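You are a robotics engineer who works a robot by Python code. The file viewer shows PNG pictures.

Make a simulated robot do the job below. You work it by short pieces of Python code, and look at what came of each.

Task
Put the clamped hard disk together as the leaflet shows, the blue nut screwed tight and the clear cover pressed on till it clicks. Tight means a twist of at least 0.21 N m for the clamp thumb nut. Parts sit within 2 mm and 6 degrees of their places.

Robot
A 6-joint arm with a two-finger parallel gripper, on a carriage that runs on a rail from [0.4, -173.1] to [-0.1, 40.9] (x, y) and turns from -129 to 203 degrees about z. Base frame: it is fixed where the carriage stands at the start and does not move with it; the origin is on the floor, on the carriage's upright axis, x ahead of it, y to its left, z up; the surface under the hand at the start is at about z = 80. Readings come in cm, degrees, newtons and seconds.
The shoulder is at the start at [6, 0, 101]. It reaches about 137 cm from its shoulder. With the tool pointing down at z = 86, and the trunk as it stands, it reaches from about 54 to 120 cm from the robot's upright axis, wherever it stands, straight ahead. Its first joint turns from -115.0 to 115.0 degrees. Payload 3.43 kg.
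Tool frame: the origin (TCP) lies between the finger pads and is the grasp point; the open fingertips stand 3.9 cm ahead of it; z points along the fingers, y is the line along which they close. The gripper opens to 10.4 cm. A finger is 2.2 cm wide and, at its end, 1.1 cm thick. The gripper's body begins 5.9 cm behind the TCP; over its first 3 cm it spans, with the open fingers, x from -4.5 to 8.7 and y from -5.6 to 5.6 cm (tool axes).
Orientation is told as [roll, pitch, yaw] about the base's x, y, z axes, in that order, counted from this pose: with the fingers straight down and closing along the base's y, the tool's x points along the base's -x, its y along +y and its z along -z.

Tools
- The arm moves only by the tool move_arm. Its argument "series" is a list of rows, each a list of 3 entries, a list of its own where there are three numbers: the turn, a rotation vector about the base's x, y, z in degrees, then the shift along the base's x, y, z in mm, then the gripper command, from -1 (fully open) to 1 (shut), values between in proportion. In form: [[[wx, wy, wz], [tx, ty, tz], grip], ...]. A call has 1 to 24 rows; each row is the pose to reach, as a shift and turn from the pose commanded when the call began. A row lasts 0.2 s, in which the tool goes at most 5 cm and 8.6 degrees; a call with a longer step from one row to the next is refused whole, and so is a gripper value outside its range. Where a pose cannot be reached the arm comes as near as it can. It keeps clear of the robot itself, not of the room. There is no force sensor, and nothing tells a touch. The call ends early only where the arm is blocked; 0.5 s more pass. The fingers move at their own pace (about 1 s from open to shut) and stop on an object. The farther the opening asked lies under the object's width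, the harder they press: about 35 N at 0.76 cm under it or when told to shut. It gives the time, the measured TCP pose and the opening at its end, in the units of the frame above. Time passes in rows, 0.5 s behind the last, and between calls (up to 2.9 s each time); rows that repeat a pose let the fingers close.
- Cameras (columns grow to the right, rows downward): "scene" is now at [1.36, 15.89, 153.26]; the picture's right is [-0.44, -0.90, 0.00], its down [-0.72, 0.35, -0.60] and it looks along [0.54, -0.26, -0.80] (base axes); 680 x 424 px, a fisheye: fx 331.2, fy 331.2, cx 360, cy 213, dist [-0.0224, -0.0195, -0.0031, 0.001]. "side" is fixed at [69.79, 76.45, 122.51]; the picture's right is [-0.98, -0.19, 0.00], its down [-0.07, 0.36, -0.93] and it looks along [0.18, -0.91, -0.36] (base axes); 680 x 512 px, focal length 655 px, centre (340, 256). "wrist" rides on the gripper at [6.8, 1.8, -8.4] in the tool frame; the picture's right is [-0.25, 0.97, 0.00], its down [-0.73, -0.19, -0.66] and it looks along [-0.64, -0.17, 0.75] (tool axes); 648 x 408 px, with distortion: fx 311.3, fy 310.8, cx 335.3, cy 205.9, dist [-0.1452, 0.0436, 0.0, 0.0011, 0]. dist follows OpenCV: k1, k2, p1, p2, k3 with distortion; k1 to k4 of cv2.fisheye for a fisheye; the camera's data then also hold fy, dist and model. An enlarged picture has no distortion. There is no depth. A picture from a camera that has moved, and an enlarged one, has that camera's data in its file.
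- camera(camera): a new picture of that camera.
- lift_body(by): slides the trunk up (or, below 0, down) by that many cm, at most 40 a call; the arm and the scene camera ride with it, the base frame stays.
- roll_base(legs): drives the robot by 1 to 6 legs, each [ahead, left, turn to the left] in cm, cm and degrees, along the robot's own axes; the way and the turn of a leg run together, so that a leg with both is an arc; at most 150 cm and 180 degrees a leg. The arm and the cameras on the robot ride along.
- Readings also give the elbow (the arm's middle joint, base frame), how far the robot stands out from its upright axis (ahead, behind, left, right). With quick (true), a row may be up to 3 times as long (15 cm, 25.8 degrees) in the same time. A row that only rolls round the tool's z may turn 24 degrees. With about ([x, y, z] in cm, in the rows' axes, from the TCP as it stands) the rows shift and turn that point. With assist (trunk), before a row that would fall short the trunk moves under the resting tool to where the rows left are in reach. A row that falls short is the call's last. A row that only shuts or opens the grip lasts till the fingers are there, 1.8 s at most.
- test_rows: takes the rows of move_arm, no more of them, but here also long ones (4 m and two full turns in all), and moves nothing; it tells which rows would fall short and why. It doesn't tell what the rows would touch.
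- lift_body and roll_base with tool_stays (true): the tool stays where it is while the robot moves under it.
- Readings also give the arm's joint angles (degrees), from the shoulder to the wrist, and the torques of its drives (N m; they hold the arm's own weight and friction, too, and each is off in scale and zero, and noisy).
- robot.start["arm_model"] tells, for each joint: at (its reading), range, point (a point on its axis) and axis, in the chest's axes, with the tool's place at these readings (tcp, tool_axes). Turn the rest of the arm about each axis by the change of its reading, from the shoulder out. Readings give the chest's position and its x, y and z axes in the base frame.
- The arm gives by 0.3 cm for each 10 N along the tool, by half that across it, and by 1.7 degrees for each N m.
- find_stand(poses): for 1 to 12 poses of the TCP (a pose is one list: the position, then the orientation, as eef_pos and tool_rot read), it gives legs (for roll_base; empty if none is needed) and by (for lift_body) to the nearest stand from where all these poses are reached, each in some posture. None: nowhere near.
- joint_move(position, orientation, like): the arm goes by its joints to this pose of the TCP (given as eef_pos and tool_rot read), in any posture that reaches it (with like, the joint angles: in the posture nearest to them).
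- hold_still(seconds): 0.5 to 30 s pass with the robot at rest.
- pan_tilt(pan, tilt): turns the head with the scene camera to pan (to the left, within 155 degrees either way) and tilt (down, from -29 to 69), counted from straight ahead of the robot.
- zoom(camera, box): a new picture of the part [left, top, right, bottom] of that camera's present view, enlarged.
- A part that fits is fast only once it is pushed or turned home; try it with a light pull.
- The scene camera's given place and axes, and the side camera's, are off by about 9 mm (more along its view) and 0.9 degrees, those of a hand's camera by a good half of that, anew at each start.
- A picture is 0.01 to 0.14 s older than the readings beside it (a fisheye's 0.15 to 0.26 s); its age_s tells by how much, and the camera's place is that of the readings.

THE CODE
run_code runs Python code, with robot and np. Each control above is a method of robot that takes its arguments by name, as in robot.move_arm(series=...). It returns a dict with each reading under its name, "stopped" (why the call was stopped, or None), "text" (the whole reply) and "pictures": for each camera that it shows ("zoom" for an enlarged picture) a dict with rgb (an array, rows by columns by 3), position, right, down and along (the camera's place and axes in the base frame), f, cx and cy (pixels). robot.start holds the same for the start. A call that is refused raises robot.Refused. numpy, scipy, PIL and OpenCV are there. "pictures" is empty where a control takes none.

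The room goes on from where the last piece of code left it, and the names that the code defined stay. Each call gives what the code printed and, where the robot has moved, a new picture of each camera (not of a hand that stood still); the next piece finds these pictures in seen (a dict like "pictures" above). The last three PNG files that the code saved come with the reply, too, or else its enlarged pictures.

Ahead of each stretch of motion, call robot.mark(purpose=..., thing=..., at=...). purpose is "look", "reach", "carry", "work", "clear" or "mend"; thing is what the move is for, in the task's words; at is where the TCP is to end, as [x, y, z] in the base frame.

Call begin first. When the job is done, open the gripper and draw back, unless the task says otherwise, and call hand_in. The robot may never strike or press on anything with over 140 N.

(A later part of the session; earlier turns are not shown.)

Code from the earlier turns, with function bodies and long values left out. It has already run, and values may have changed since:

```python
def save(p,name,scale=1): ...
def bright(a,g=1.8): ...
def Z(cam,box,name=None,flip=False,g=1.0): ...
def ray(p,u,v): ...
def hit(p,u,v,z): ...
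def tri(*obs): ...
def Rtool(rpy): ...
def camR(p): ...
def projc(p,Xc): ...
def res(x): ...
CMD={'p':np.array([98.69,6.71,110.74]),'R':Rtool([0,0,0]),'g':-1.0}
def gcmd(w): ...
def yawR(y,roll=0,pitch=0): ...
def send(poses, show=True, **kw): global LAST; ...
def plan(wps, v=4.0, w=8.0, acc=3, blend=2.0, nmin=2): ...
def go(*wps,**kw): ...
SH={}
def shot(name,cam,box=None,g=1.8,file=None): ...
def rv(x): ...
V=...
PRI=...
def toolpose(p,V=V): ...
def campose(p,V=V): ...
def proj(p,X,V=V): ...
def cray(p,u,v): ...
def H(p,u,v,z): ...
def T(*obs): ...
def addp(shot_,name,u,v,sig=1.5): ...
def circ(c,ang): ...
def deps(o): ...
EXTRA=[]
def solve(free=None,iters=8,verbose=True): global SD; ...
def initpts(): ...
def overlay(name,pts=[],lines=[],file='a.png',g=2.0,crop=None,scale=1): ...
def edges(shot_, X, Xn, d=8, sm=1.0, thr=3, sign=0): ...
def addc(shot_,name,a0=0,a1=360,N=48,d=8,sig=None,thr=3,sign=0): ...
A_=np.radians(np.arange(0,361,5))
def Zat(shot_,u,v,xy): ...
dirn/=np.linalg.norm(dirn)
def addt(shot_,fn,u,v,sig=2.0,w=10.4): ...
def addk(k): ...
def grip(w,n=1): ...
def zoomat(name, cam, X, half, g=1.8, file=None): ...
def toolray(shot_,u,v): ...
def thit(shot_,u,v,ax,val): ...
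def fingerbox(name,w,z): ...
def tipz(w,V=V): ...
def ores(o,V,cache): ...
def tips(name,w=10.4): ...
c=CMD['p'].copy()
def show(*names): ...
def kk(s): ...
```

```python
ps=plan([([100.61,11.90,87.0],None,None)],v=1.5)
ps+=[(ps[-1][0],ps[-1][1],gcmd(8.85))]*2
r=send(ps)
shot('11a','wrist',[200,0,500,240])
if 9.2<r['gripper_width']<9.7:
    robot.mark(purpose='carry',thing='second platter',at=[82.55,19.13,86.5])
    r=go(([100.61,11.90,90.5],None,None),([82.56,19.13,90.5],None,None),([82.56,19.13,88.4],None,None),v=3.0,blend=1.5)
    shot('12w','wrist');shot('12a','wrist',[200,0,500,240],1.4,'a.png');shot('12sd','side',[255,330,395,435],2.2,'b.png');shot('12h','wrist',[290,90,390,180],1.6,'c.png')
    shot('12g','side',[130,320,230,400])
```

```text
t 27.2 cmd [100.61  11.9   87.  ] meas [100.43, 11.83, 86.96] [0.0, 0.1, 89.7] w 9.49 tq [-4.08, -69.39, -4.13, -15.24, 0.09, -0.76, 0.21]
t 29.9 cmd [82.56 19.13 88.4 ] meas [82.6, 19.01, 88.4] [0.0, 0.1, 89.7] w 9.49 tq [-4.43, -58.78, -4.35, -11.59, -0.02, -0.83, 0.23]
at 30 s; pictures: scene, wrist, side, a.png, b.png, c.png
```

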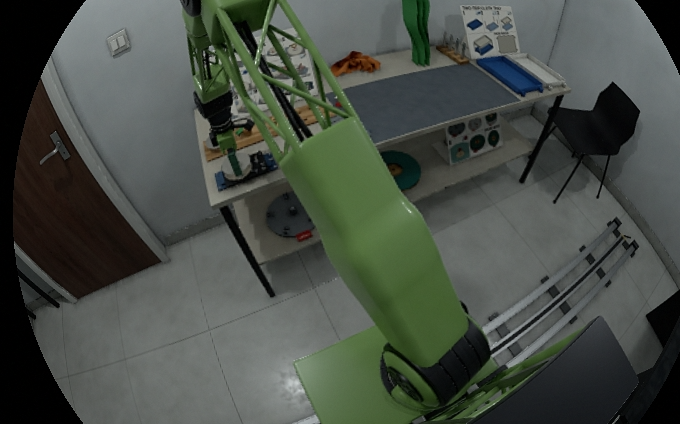

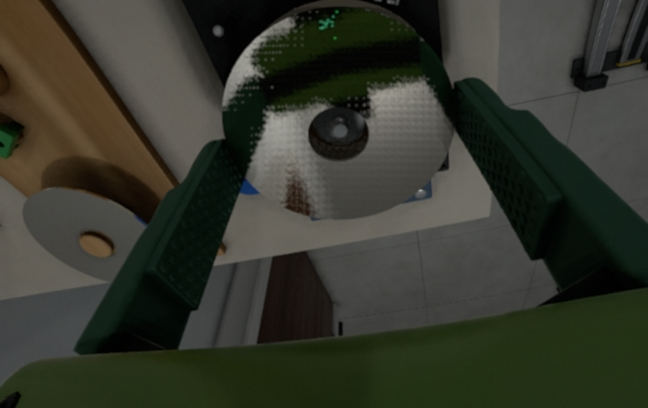

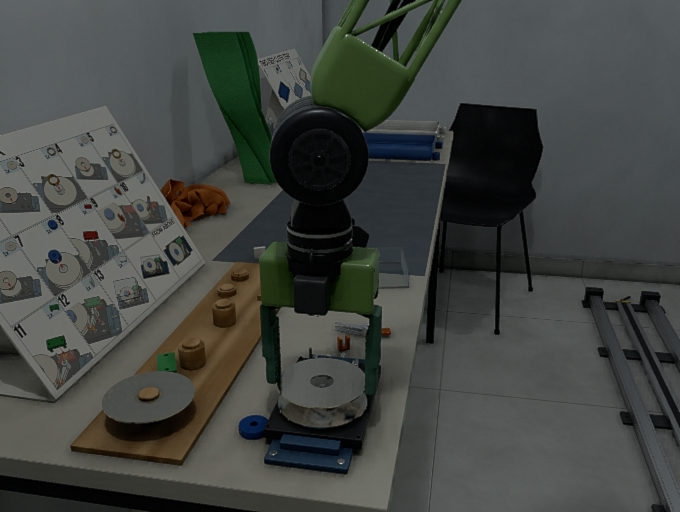

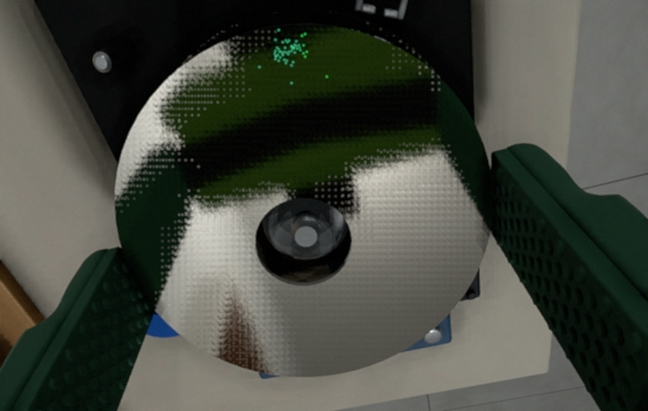

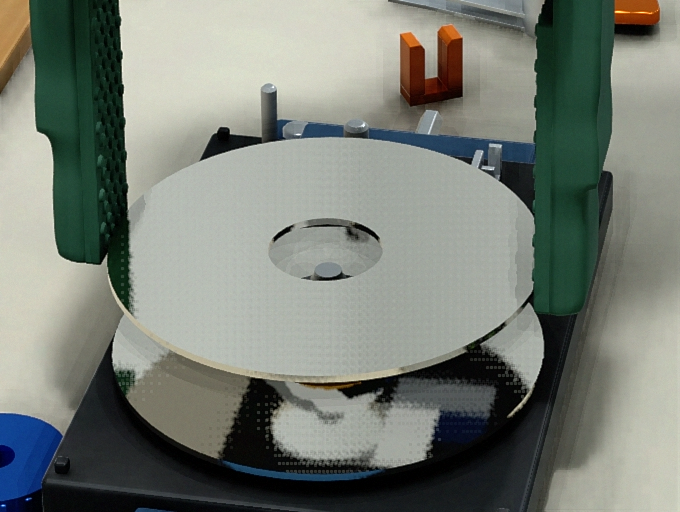

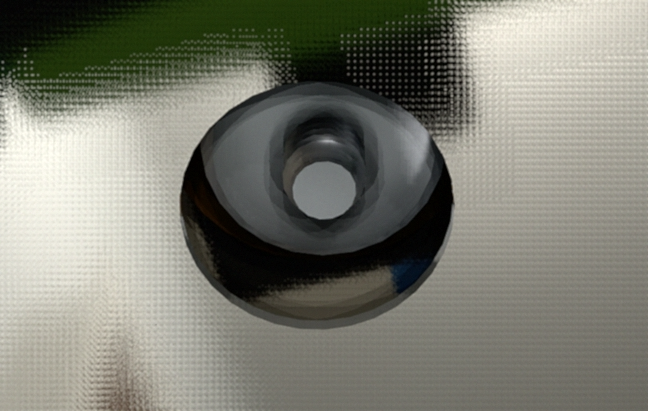

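```python
def platter_hover(n,spin_uv,pin_uv,bolt_uv=None):
    addp(n+'h','spin',*spin_uv,2);addp(n+'a','pin1',*pin_uv,1)
    if bolt_uv: addp(n+'a','boltPM',*bolt_uv,1.5)
    o,i='h'+n,'h'+n+'i'
    solve(free=[kk(n+'a')],verbose=False)
    c=toolpose(SH[n+'a'])[1]
    V[o]=np.array([c[0],c[1],c[2]-3.4,4.75]);PRI[o]=(V[o].copy(),np.array([1,1,1,.005]))
    V[i]=np.array([c[0],c[1],c[2]-3.4,1.243]);PRI[i]=(V[i].copy(),np.array([1,1,1,.005]))
    EXTRA.append((lambda V:(V[o][:3]-V[i][:3])/0.01,[o,i]))
    for d in(8,4):
        addc(n+'sd',o,215,350,24,d=d);addc(n+'a',o,40,150,16,d=d)
        addc(n+'sd',i,20,190,16,d=d-1);addc(n+'h',i,200,340,16,d=d+2)
        solve(verbose=False)
    show(kk(n+'a'),'spin',o,i);print('offset',V[i][:3]-V['spin'])
    overlay(n+'sd',lines=[circ(V[o],A_),circ(V[i],A_)],file='a.png');overlay(n+'h',[V['spin']],[circ(V[i],A_)],file='b.png',g=1.5)
platter_hover('12',(324,190),(101,62),(433,337))
save(bright(SH['12g']['rgb'],2),'c.png')
```

```text
k13 [ 0.013 -0.038 -0.042  0.025 -0.001 -0.029] [0.135 0.138 0.178 0.028 0.03  0.036]
spin [82.524 19.131 84.509] [0.028 0.03  0.043]
h12 [82.585 19.084 84.997  4.75 ] [0.03  0.032 0.041 0.005]
h12i [82.588 19.085 84.999  1.244] [0.029 0.031 0.042 0.004]
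offset [ 0.064 -0.046  0.49 ]
at 30 s; pictures: a.png, b.png, c.png
```

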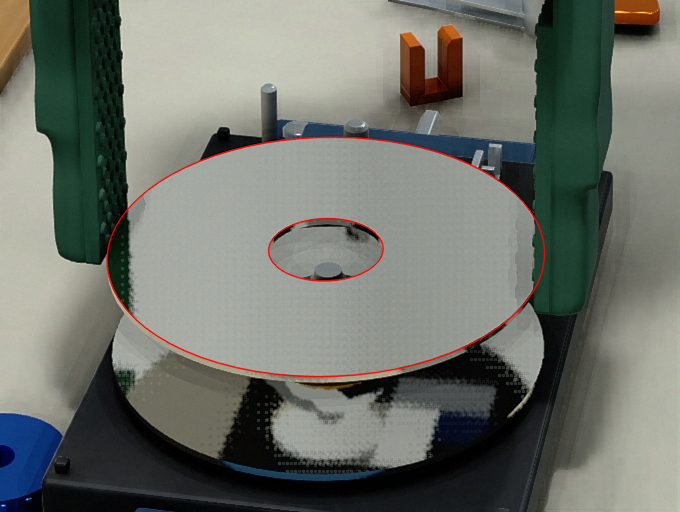

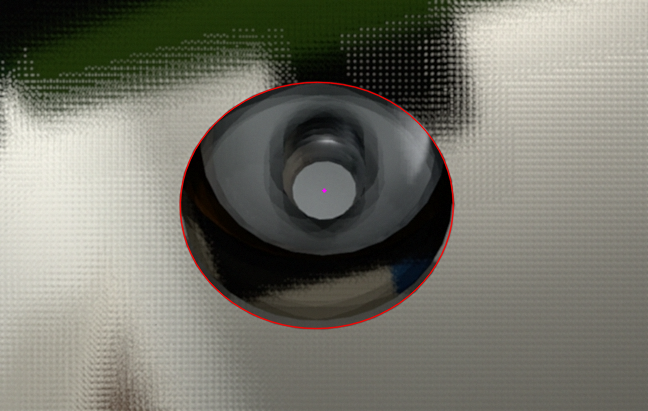

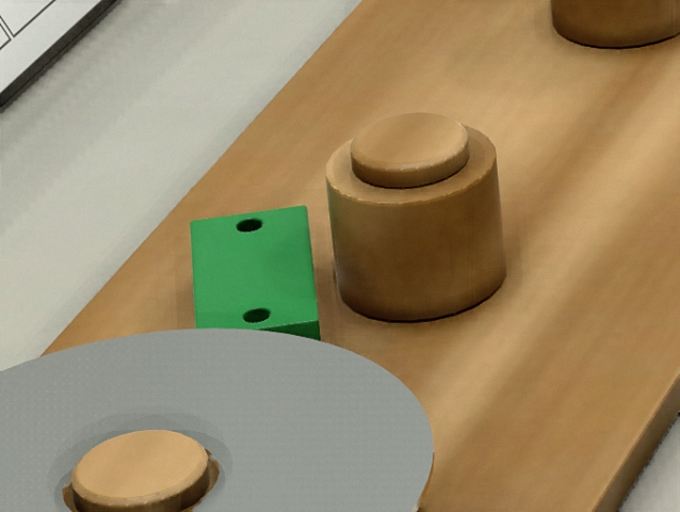

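```python
r=go(([82.50,19.17,87.8],None,None),([82.50,19.17,86.53],None,None),v=0.55,blend=0.2)
shot('13a','wrist',[200,0,500,240],1.6,'a.png');shot('13sd','side',[255,340,395,445],2.2,'b.png')
c=H('sd3',446,357,80.405);print(c)
V['r2o']=np.r_[c,1.654];PRI['r2o']=(V['r2o'].copy(),np.array([1,1,.02,.005]))
addc('sd3','r2o',180,380,16,d=4);solve(free=['r2o'],verbose=False);show('r2o')
overlay('sd3',[],[circ(V['r2o'],A_)],file='c.png',crop=(300,280,640,500),scale=2)
print(H('sd3',311,320,80.04),H('sd3',626,316,80.04),H('sd3',374,460,80.04),H('sd3',488,478,80.04),H('sd3',563,478,80.04))
```

```text
t 31.3 cmd [82.5  19.17 86.53] meas [82.3, 19.15, 86.63] [0.0, 0.1, 89.7] w 9.49 tq [-3.2, -60.6, -4.28, -11.7, 0.12, -0.8, 0.13]
[ 84.087 -10.778  80.405]
r2o [ 84.058 -10.504  80.404   1.653] [0.029 0.065 0.02  0.005]
[ 91.028 -14.281  80.04 ] [ 76.774 -17.452  80.04 ] [85.42  -1.432 80.04 ] [80.651 -0.802 80.04 ] [77.715 -1.365 80.04 ]
at 31 s; pictures: scene, wrist, side, a.png, b.png, c.png
```

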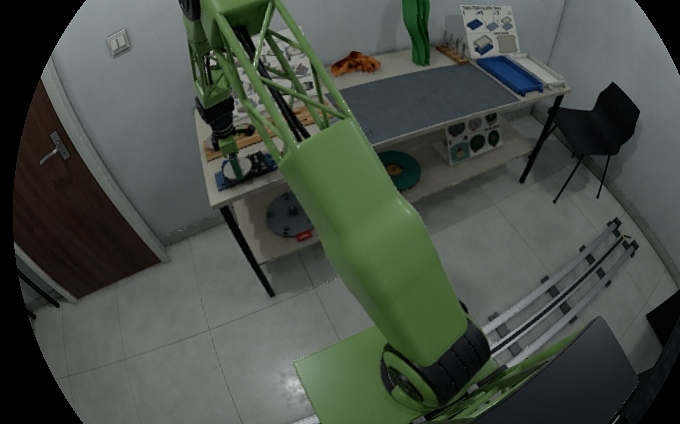

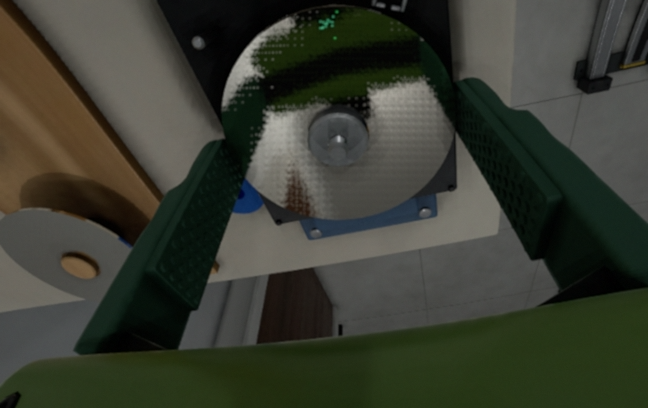

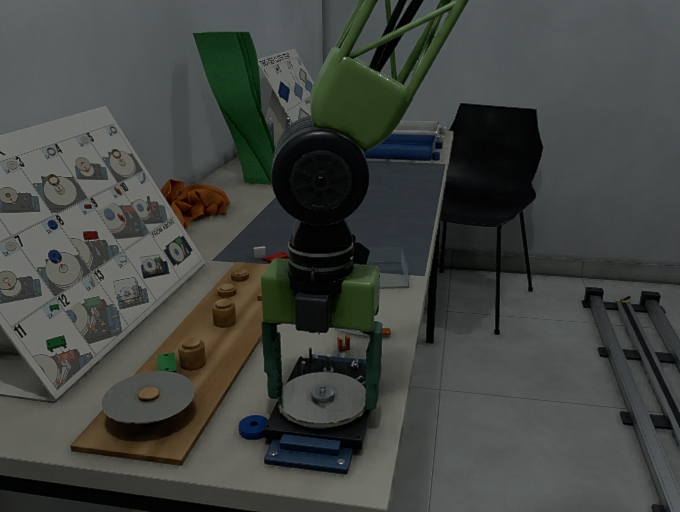

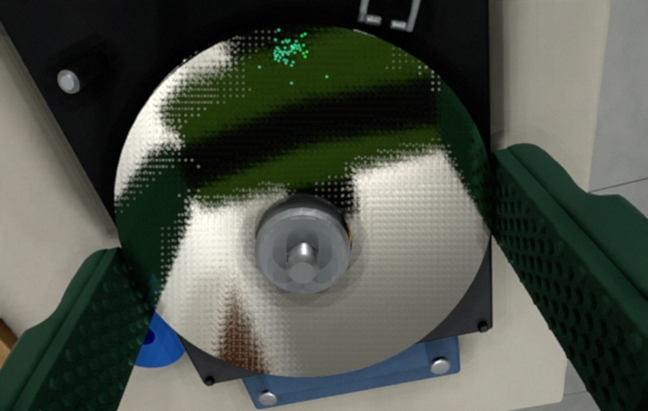

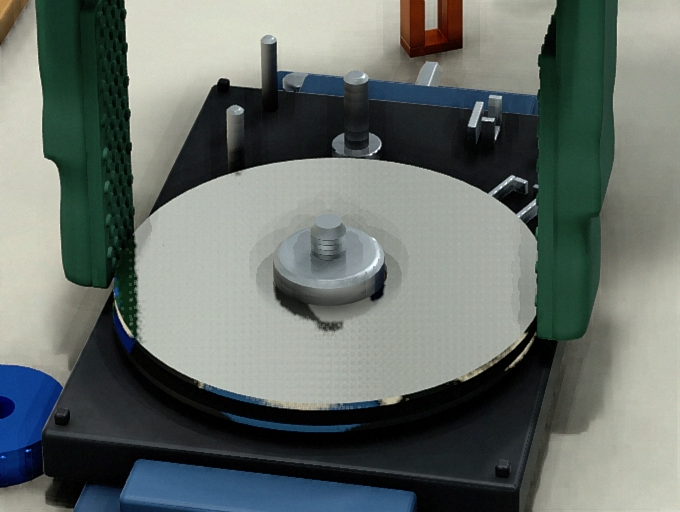

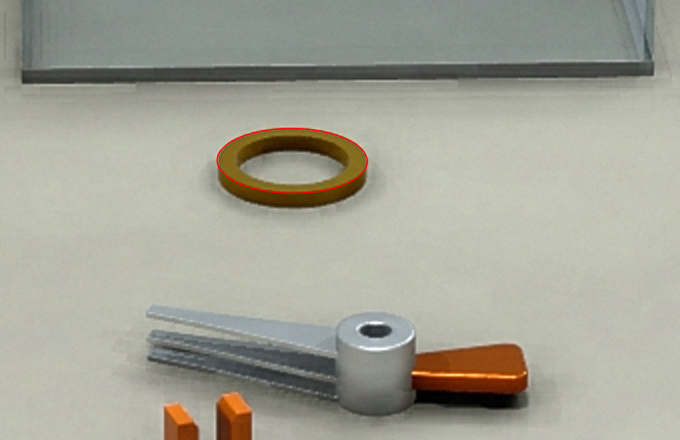

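```python
addp('13a','spin',301,271,1);addp('13a','pin1',68,81,1);addp('13a','boltPM',440,366,1.5);addp('13a','boltPP',268,398,1.5)
shot('13sc','scene',[270,110,370,190])
robot.mark(purpose='clear',thing='second platter',at=[82.5,19.17,90.0])
c=CMD['p'].copy()
send([(c+[0,0,0.03],CMD['R'],gcmd(10.1))]*2,show=False)
robot.mark(purpose='reach',thing='second spacer ring',at=[84.06,-10.5,82.71])
r=go(([c[0],c[1],90.5],None,None),([84.06,-10.5,90.0],None,gcmd(4.3)),([84.06,-10.5,85.0],None,None),v=4.2,blend=2)
shot('14w','wrist');shot('14a','wrist',[270,50,420,180],1.5,'a.png');shot('14sd','side',[300,230,420,320],2.2,'b.png');shot('14sdh','side',[270,360,380,440],2.2,'c.png')
```

```text
t 34.9 cmd [ 84.06 -10.5   85.  ] meas [83.83, -10.56, 84.92] [0.1, -0.1, 90.0] w 4.34 tq [-4.25, -59.85, -4.19, -11.14, 0.02, -0.89, 0.24]
at 35 s; pictures: scene, wrist, side, a.png, b.png, c.png
```

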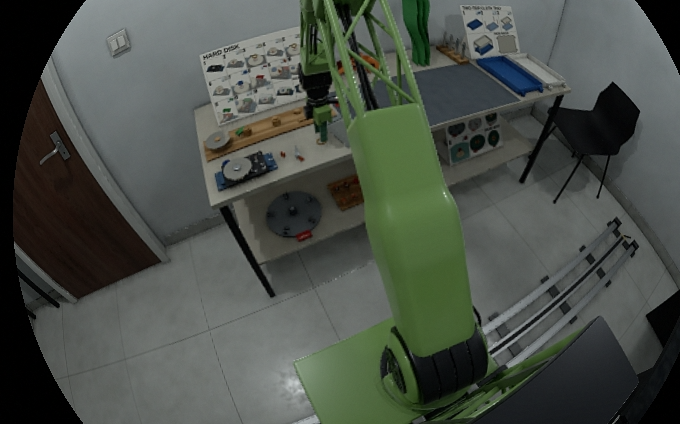

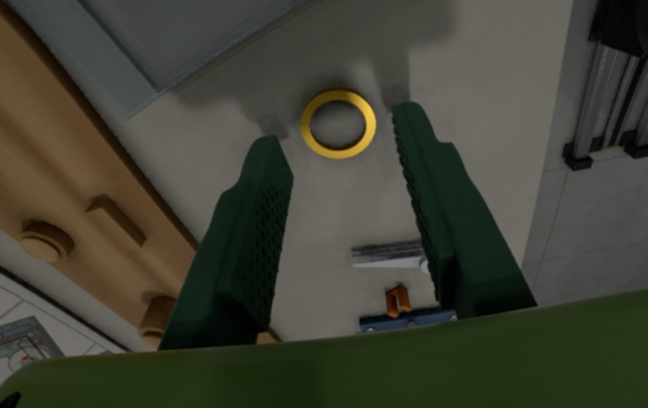

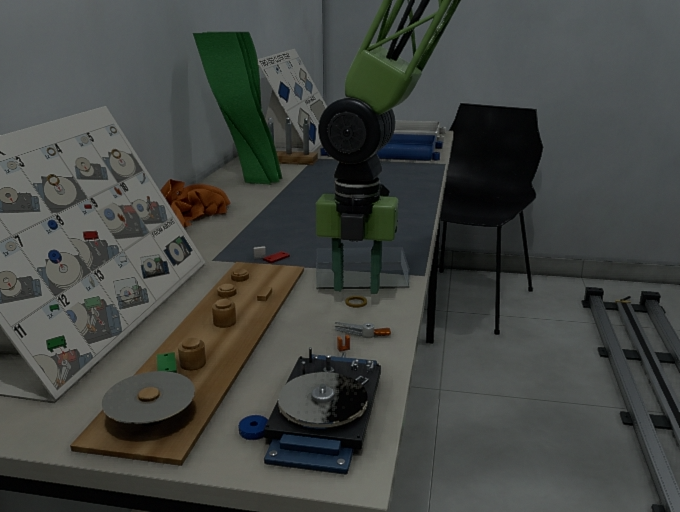

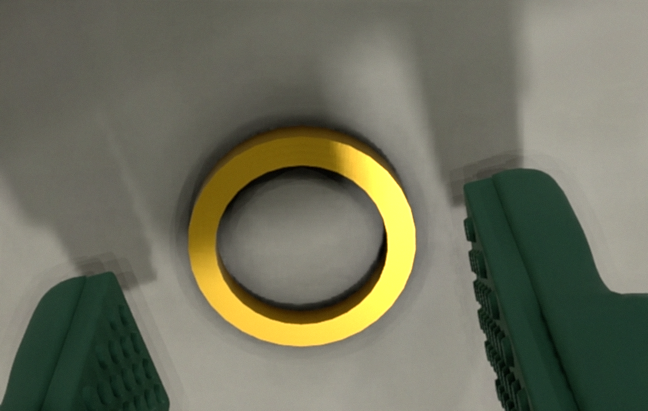

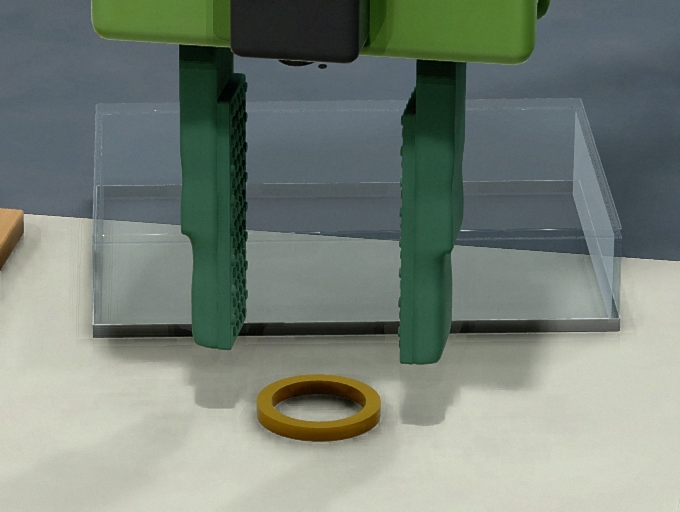

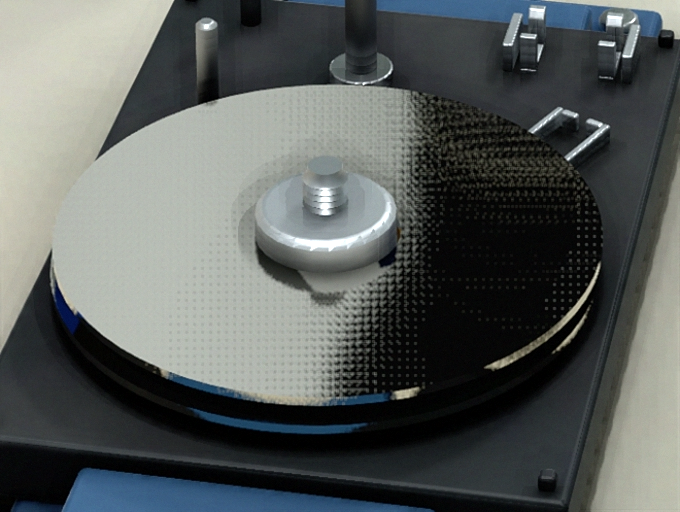

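```python
shot('14c','wrist',[20,0,330,150],2.2,'b.png');shot('14d','wrist',[340,225,470,335],2.2,'c.png')
PRI['r2o']=(V['r2o'].copy(),np.array([1,1,.02,.005]))
V['r2i']=np.r_[V['r2o'][:3],1.241];PRI['r2i']=(V['r2i'].copy(),np.array([1,1,1,.005]))
EXTRA.append((lambda V:(V['r2o'][:3]-V['r2i'][:3])/0.01,['r2o','r2i']))
addt('14sd',(-1,-1),231,349,2,4.34);addt('14sd',(1,-1),246,318,2,4.34);addt('14sd',(-1,1),401,362,2,4.34)
for d in(10,4):
    addc('14a','r2o',10,170,16,d=d);addc('14a','r2i',200,340,16,d=d);addc('14sd','r2o',180,380,16,d=3)
    solve(verbose=False)
show(kk('14a'),'r2o','wrist','side','fing')
overlay('14a',[tips('14a',4.34)],[circ(V['r2o'],A_),circ(V['r2i'],A_)],file='a.png')
```

```text
k16 [-0.01   0.033  0.023 -0.059 -0.025 -0.046] [0.147 0.144 0.245 0.04  0.054 0.038]
r2o [ 84.065 -10.404  80.411   1.652] [0.041 0.057 0.019 0.005]
wrist [ 0.422 -0.364  0.11  -0.776 -0.303  0.494] [0.088 0.096 0.098 0.026 0.026 0.032]
side [ 0.427 -0.137  0.059 -0.777  0.545  0.231] [0.078 0.075 0.085 0.116 0.108 0.133]
fing [5.283 1.055 3.906 0.18 ] [0.011 0.013 0.025 0.006]
at 35 s; pictures: b.png, c.png, a.png
```

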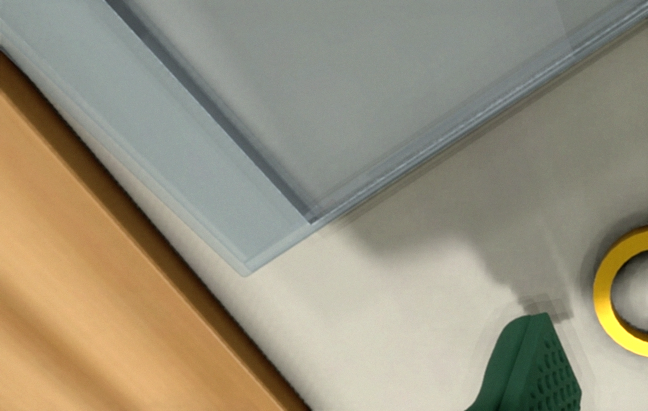

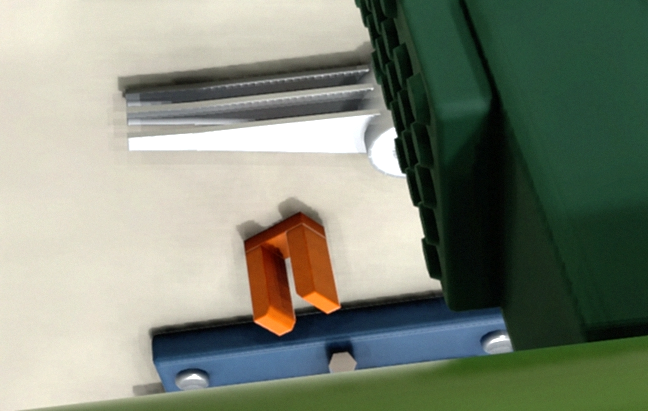

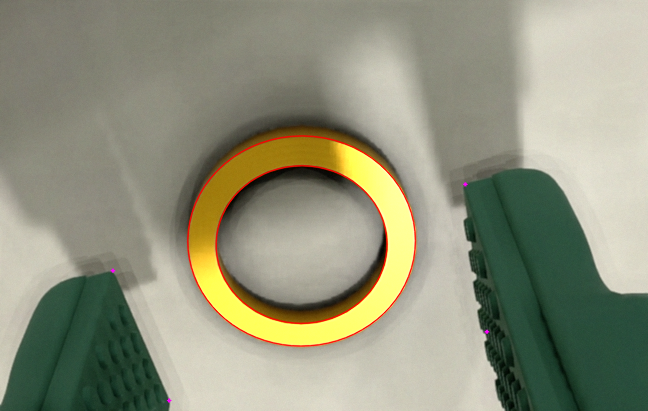

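```python
ps=plan([([84.12,-10.38,82.81],None,gcmd(3.75))],v=1.2)
ps+=[(np.array([84.12,-10.38,82.74]),ps[-1][1],gcmd(2.6))]*3
r=send(ps)
shot('15a','wrist',[270,80,420,210],1.5,'c.png')
if 2.95<r['gripper_width']<3.45:
    robot.mark(purpose='carry',thing='second spacer ring',at=[82.53,19.13,85.8])
    r=go(([84.12,-10.38,89.5],None,None),([82.53,19.15,89.5],None,None),([82.53,19.15,87.4],None,None),v=3.8,blend=1.8)
    shot('16w','wrist');shot('16a','wrist',[270,80,420,210],1.8,'a.png');shot('16sd','side',[280,345,370,420],2.2,'b.png');shot('16p','wrist',[170,0,470,240])
```

```text
t 36.8 cmd [ 84.12 -10.38  82.74] meas [84.13, -10.31, 82.79] [0.1, -0.1, 90.0] w 3.28 tq [-3.95, -60.77, -4.27, -10.92, 0.18, -0.79, 0.23]
t 39.9 cmd [82.53 19.15 87.4 ] meas [82.48, 19.22, 87.32] [0.1, -0.1, 90.0] w 3.28 tq [-4.35, -59.89, -4.45, -11.13, 0.04, -0.8, 0.21]
at 40 s; pictures: scene, wrist, side, c.png, a.png, b.png
```

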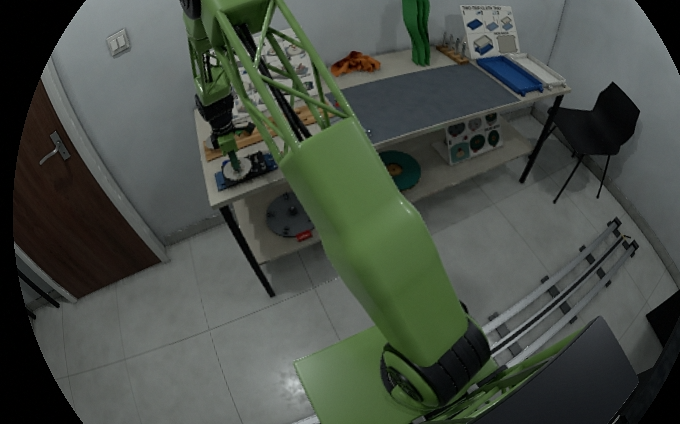

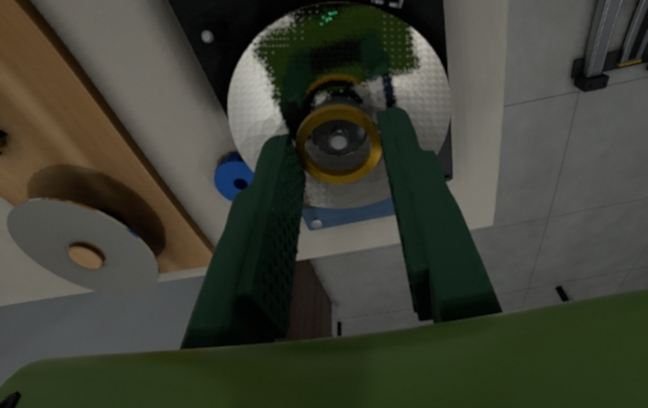

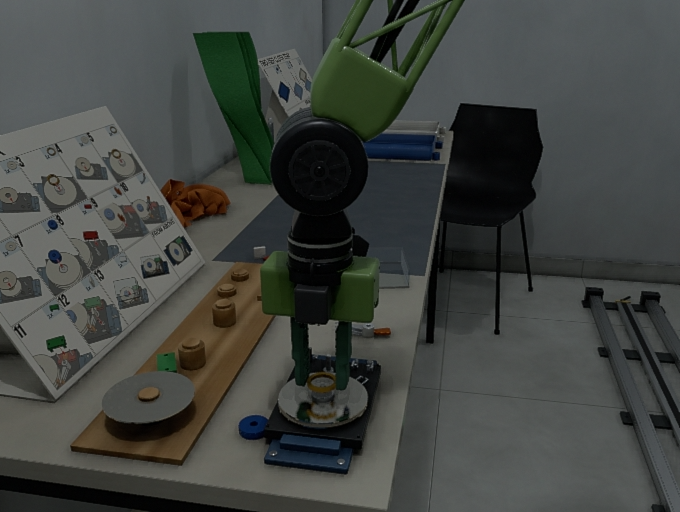

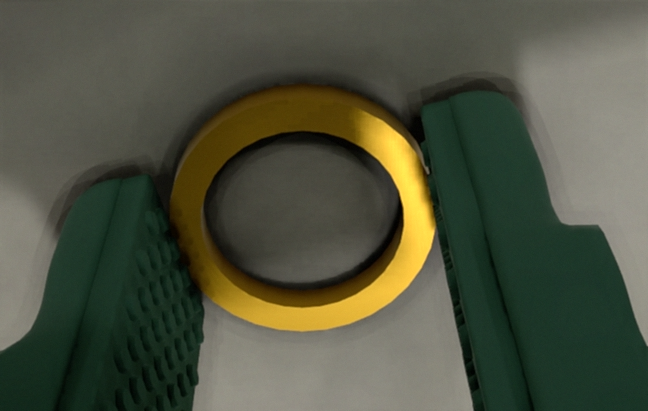

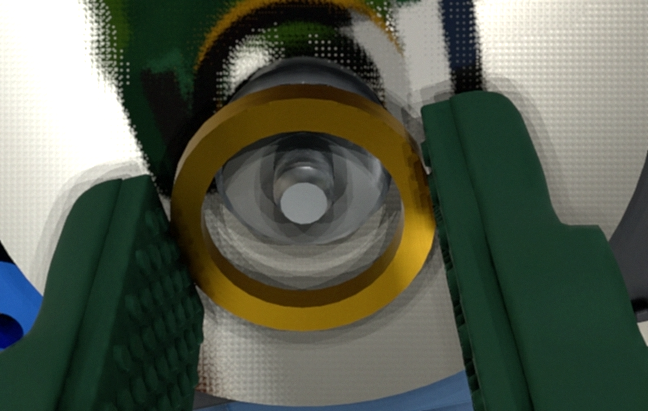

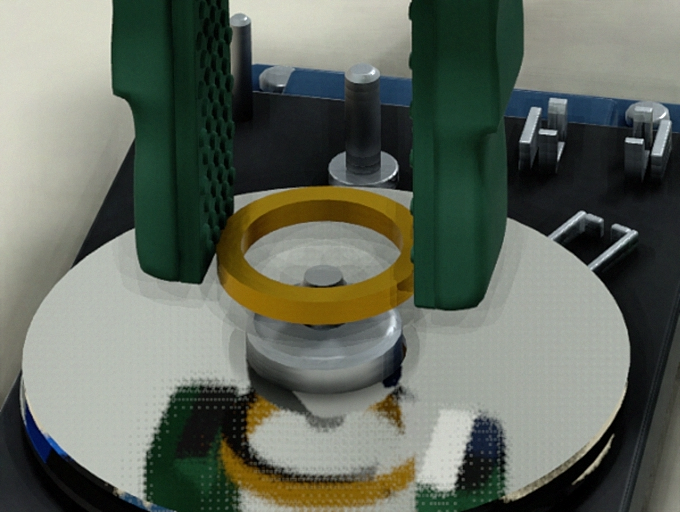

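```python
addp('16a','spin',303.5,203,1.5);addp('16sd','spin',323.5,274.5,1.5);addp('16w','pin1',207,37,0.7);addp('16w','boltPP',317,224,0.8);addp('16w','peg1',86,256,1);addp('16sd','pivot',363,71,1.5)
addt('16sd',(-1,-1),199,283,2,3.28);addt('16sd',(-1,1),415,306,2,3.28)
solve(verbose=False)
o,i='h16o','h16i'
V[o]=np.array([82.53,19.12,85.05,1.654]);V[i]=np.array([82.53,19.12,85.05,1.241])
PRI[o]=(V[o].copy(),np.array([1,1,.3,.005]));PRI[i]=(V[i].copy(),np.array([1,1,.3,.005]))
EXTRA.append((lambda V,o=o,i=i:(V[o][:3]-V[i][:3])/0.01,[o,i]))
for d in(8,4):
    addc('16a',o,40,140,16,d=d);addc('16a',i,205,335,16,d=d);addc('16sd',o,230,340,12,d=d);addc('16sd',i,30,160,12,d=d)
    solve(verbose=False)
show(kk('16a'),'spin',o,i);print(V[i][:3]-V['spin'])
overlay('16a',[V['spin']],[circ(V[o],A_),circ(V[i],A_)],file='a.png');overlay('16sd',[V['spin']],[circ(V[o],A_),circ(V[i],A_)],file='b.png')
print('platter2 top',Zat('14sdh',325,84,V['spin'][:2]-dirn*4.75))
```

```text
k18 [ 0.03  -0.015 -0.002  0.007 -0.01   0.002] [0.137 0.126 0.148 0.025 0.026 0.032]
spin [82.533 19.134 84.483] [0.024 0.025 0.036]
h16o [82.558 19.107 85.053  1.654] [0.026 0.027 0.035 0.005]
h16i [82.559 19.108 85.051  1.242] [0.025 0.027 0.036 0.004]
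[ 0.026 -0.026  0.568]
platter2 top [83.585 14.502 83.155]
at 40 s; pictures: a.png, b.png
```

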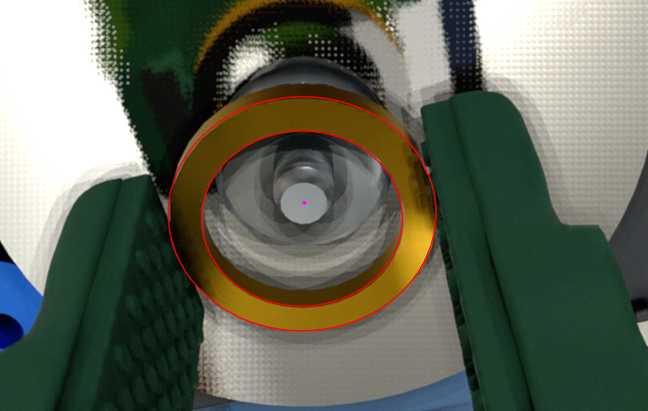

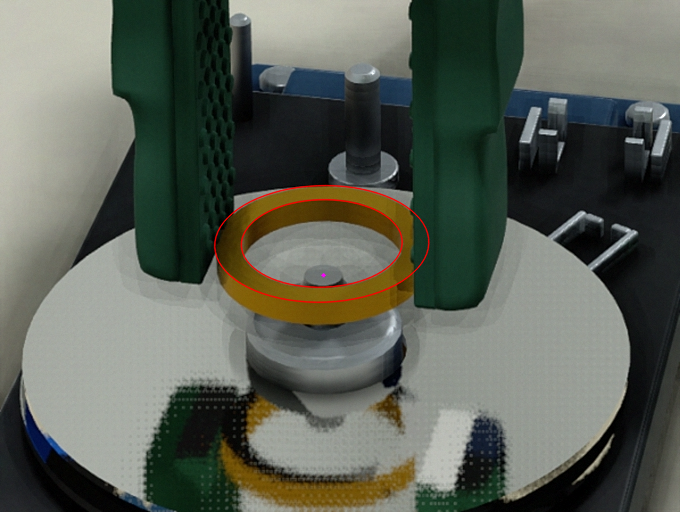

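```python
r=go(([82.515,19.165,86.9],None,None),([82.515,19.165,85.90],None,None),v=0.55,blend=0.2)
shot('17a','wrist',[270,80,420,210],1.8,'a.png');shot('17sd','side',[280,355,370,430],2.2,'b.png')
```

```text
t 41.4 cmd [82.515 19.165 85.9  ] meas [82.6, 19.19, 85.95] [0.1, -0.1, 90.0] w 3.28 tq [-3.72, -60.25, -4.09, -11.35, 0.11, -0.87, 0.17]
at 41 s; pictures: scene, wrist, side, a.png, b.png
```

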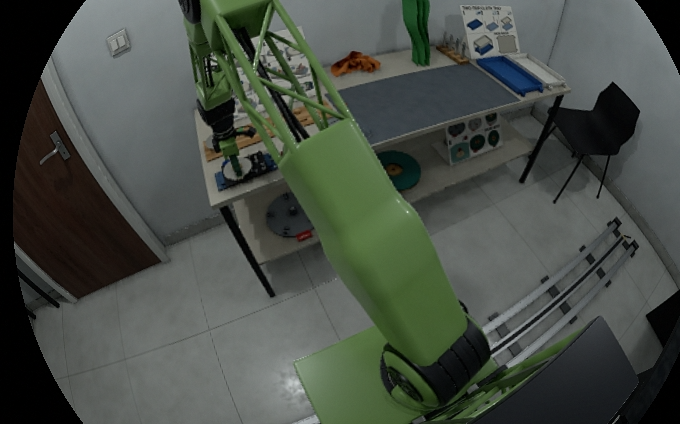

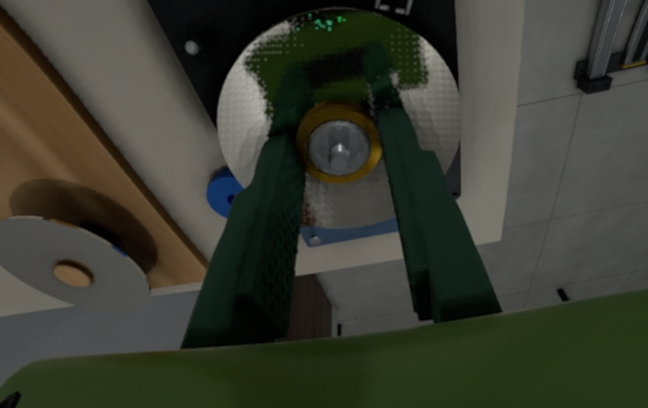

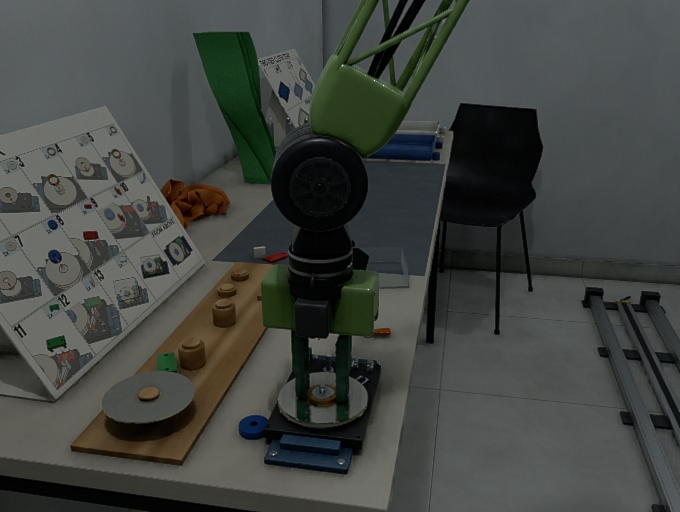

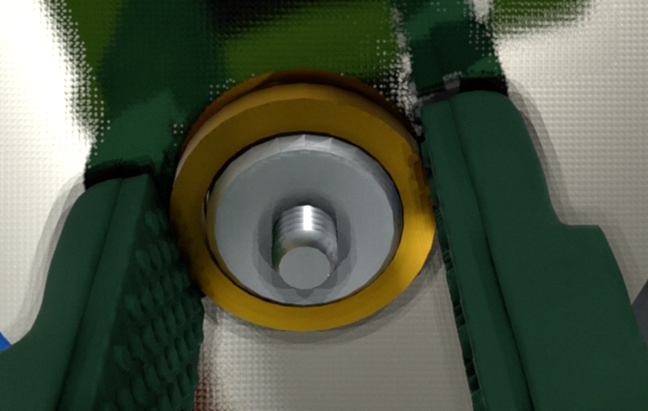

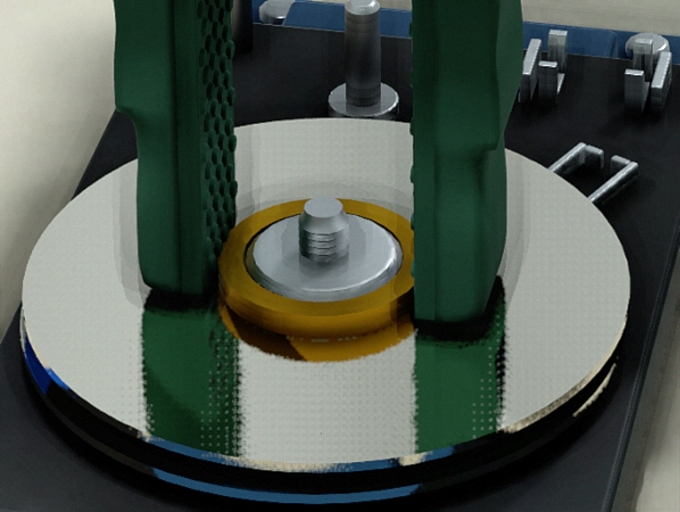

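```python
robot.mark(purpose='clear',thing='second spacer ring',at=[82.5,19.16,89.0])
c=CMD['p'].copy()
send([(c+[0,0,0.05],CMD['R'],gcmd(3.8))]*2,show=False)
robot.mark(purpose='reach',thing='third platter',at=[100.55,23.06,87.0])
r=go(([c[0],c[1],90.3],None,gcmd(4.4)),([100.56,23.07,91.2],None,gcmd(10.0)),([100.56,23.07,88.6],None,None),v=3.0,blend=1.5)
shot('18w','wrist');shot('18a','wrist',[200,0,500,240],1.4,'a.png');shot('18sd','side',[80,345,220,445],2.2,'b.png');shot('18sdh','side',[270,360,380,440],2.2,'c.png')
```

```text
t 44.7 cmd [100.56  23.07  88.6 ] meas [100.52, 23.01, 88.57] [0.0, 0.0, 90.1] w 9.95 tq [-4.29, -70.63, -4.16, -15.76, 0.06, -0.82, 0.23]
at 45 s; pictures: scene, wrist, side, a.png, b.png, c.png
```

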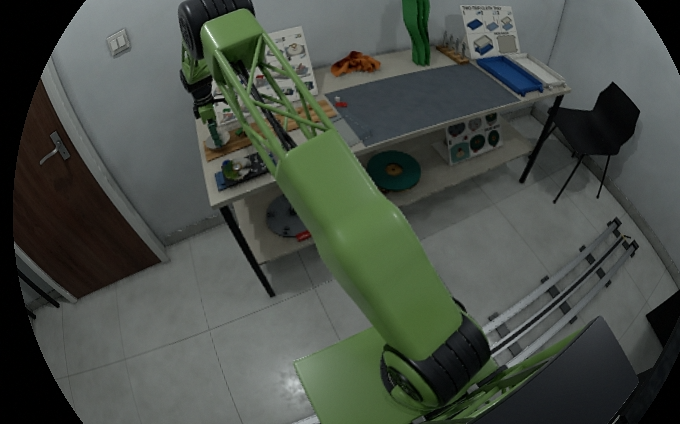

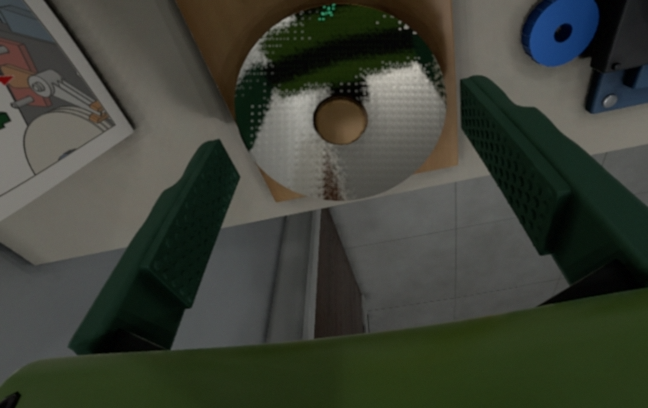

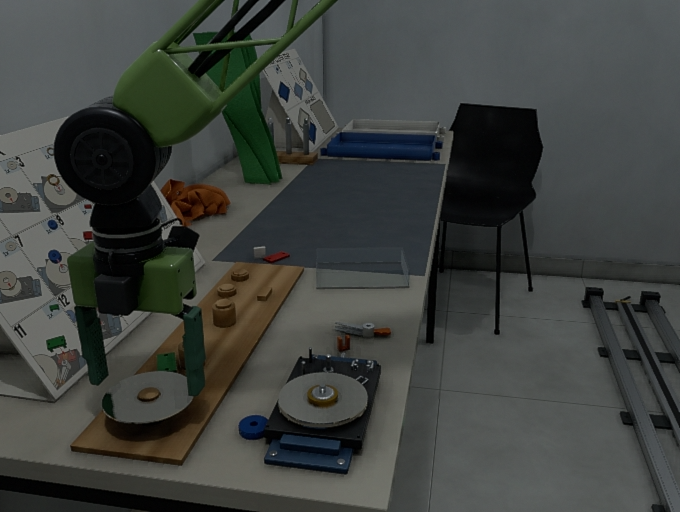

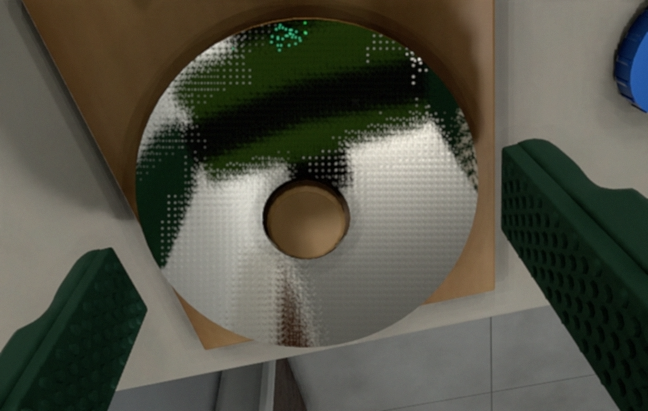

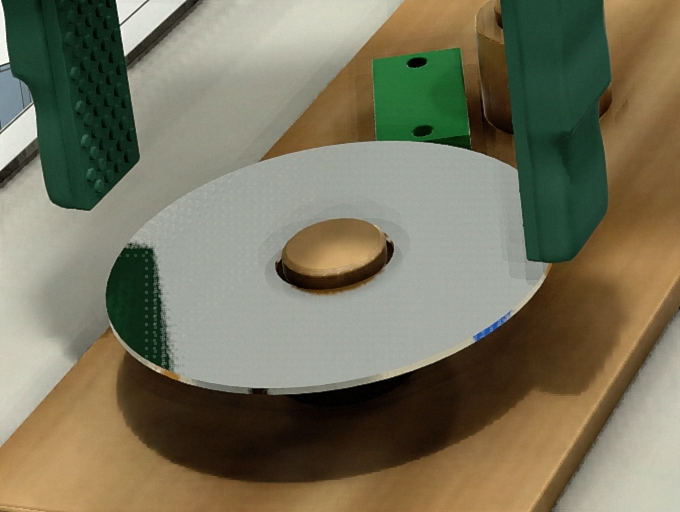

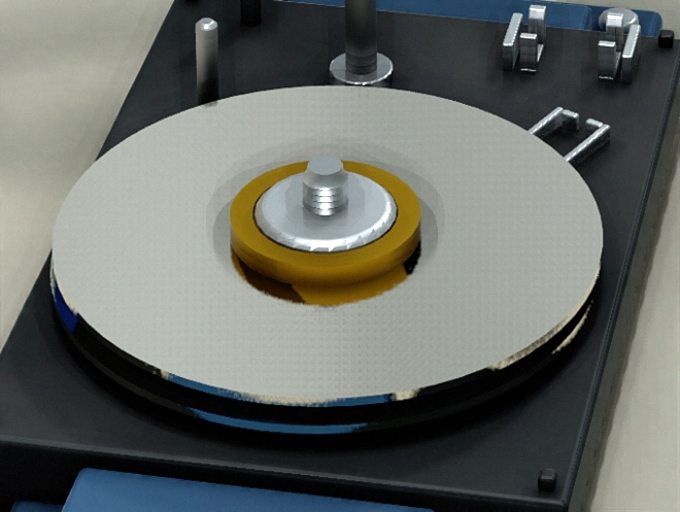

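```python
shot('18n','wrist',[500,0,648,120],2.2,'b.png');shot('18sc','scene',[315,85,390,150],1.8,'c.png')
addc('18a','pl1',-30,210,36,d=7)
addt('18sd',(-1,-1),90,211,2,9.95);addt('18sd',(1,-1),140,160,2,9.95);addt('18sd',(-1,1),528,261,2,9.95)
solve(verbose=False);show(kk('18a'),'pl1','spin','wrist')
overlay('18a',[tips('18a',9.95)],[circ(V['pl1'],A_)],file='a.png',g=1.4)
print(toolpose(SH['18a'])[1],proj('18n',[V['nut'],V['boltPP']]))
```

```text
k21 [-0.06   0.008  0.085 -0.012 -0.067 -0.021] [0.143 0.133 0.213 0.031 0.033 0.031]
pl1 [100.507  23.067  83.587   4.747] [0.03  0.031 0.039 0.01 ]
spin [82.533 19.135 84.492] [0.023 0.025 0.034]
wrist [ 0.434 -0.352  0.097 -0.78  -0.301  0.484] [0.084 0.091 0.094 0.023 0.024 0.031]
[100.548  23.003  88.579] [[293.023 118.761]
 [448.299 334.304]]
at 45 s; pictures: b.png, c.png, a.png
```

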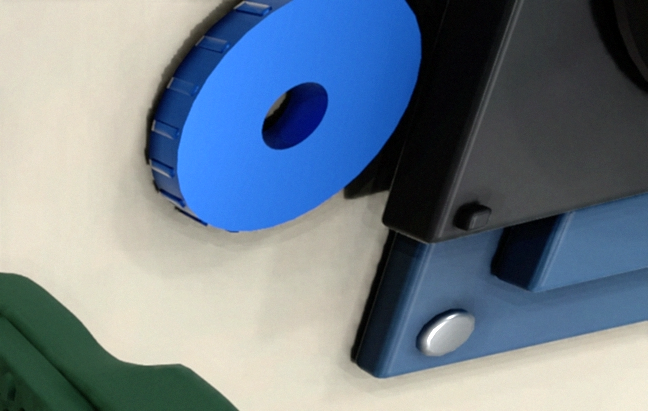

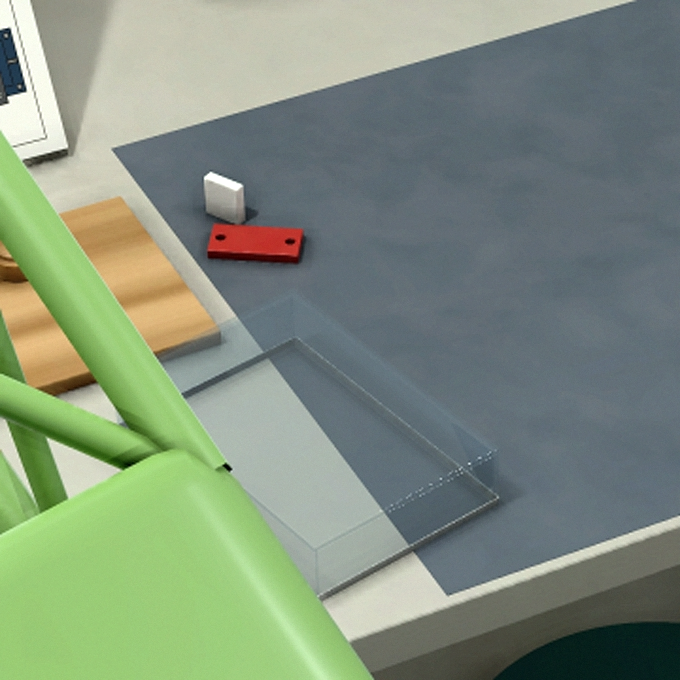

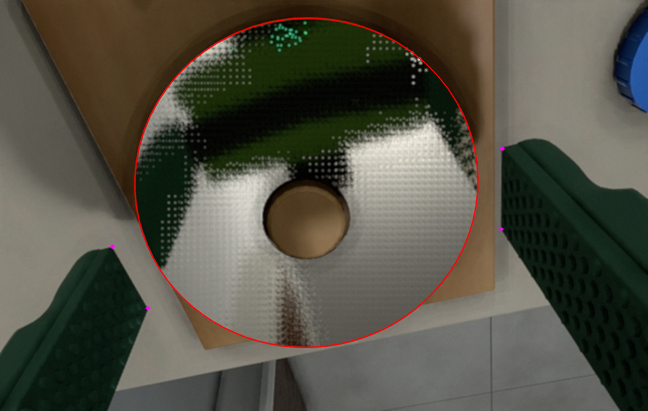

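```python
addp('18n','nut',295,116,2);addp('18n','boltPP',448,333,2)
ps=plan([([100.53,23.13,87.05],None,None)],v=1.5)
ps+=[(ps[-1][0],ps[-1][1],gcmd(8.85))]*2
r=send(ps)
if 9.2<r['gripper_width']<9.7:
    robot.mark(purpose='carry',thing='third platter',at=[82.53,19.14,87.1])
    r=go(([100.53,23.13,90.5],None,None),([82.52,19.16,90.5],None,None),([82.52,19.16,88.4],None,None),v=3.0,blend=1.5)
    shot('20w','wrist');shot('20a','wrist',[200,0,500,240],1.4,'a.png');shot('20sd','side',[255,330,395,435],2.2,'b.png');shot('20h','wrist',[290,90,390,180],1.6,'c.png')
    shot('20g','side',[130,320,230,400])
```

```text
t 46.4 cmd [100.53  23.13  87.05] meas [100.45, 23.1, 87.06] [-0.1, 0.0, 90.0] w 9.48 tq [-3.85, -70.29, -4.42, -15.96, 0.02, -0.76, 0.22]
t 49.0 cmd [82.52 19.16 88.4 ] meas [82.51, 19.24, 88.45] [-0.1, 0.0, 90.0] w 9.48 tq [-3.59, -60.27, -4.07, -12.27, -0.01, -0.76, 0.25]
at 49 s; pictures: scene, wrist, side, a.png, b.png, c.png
```

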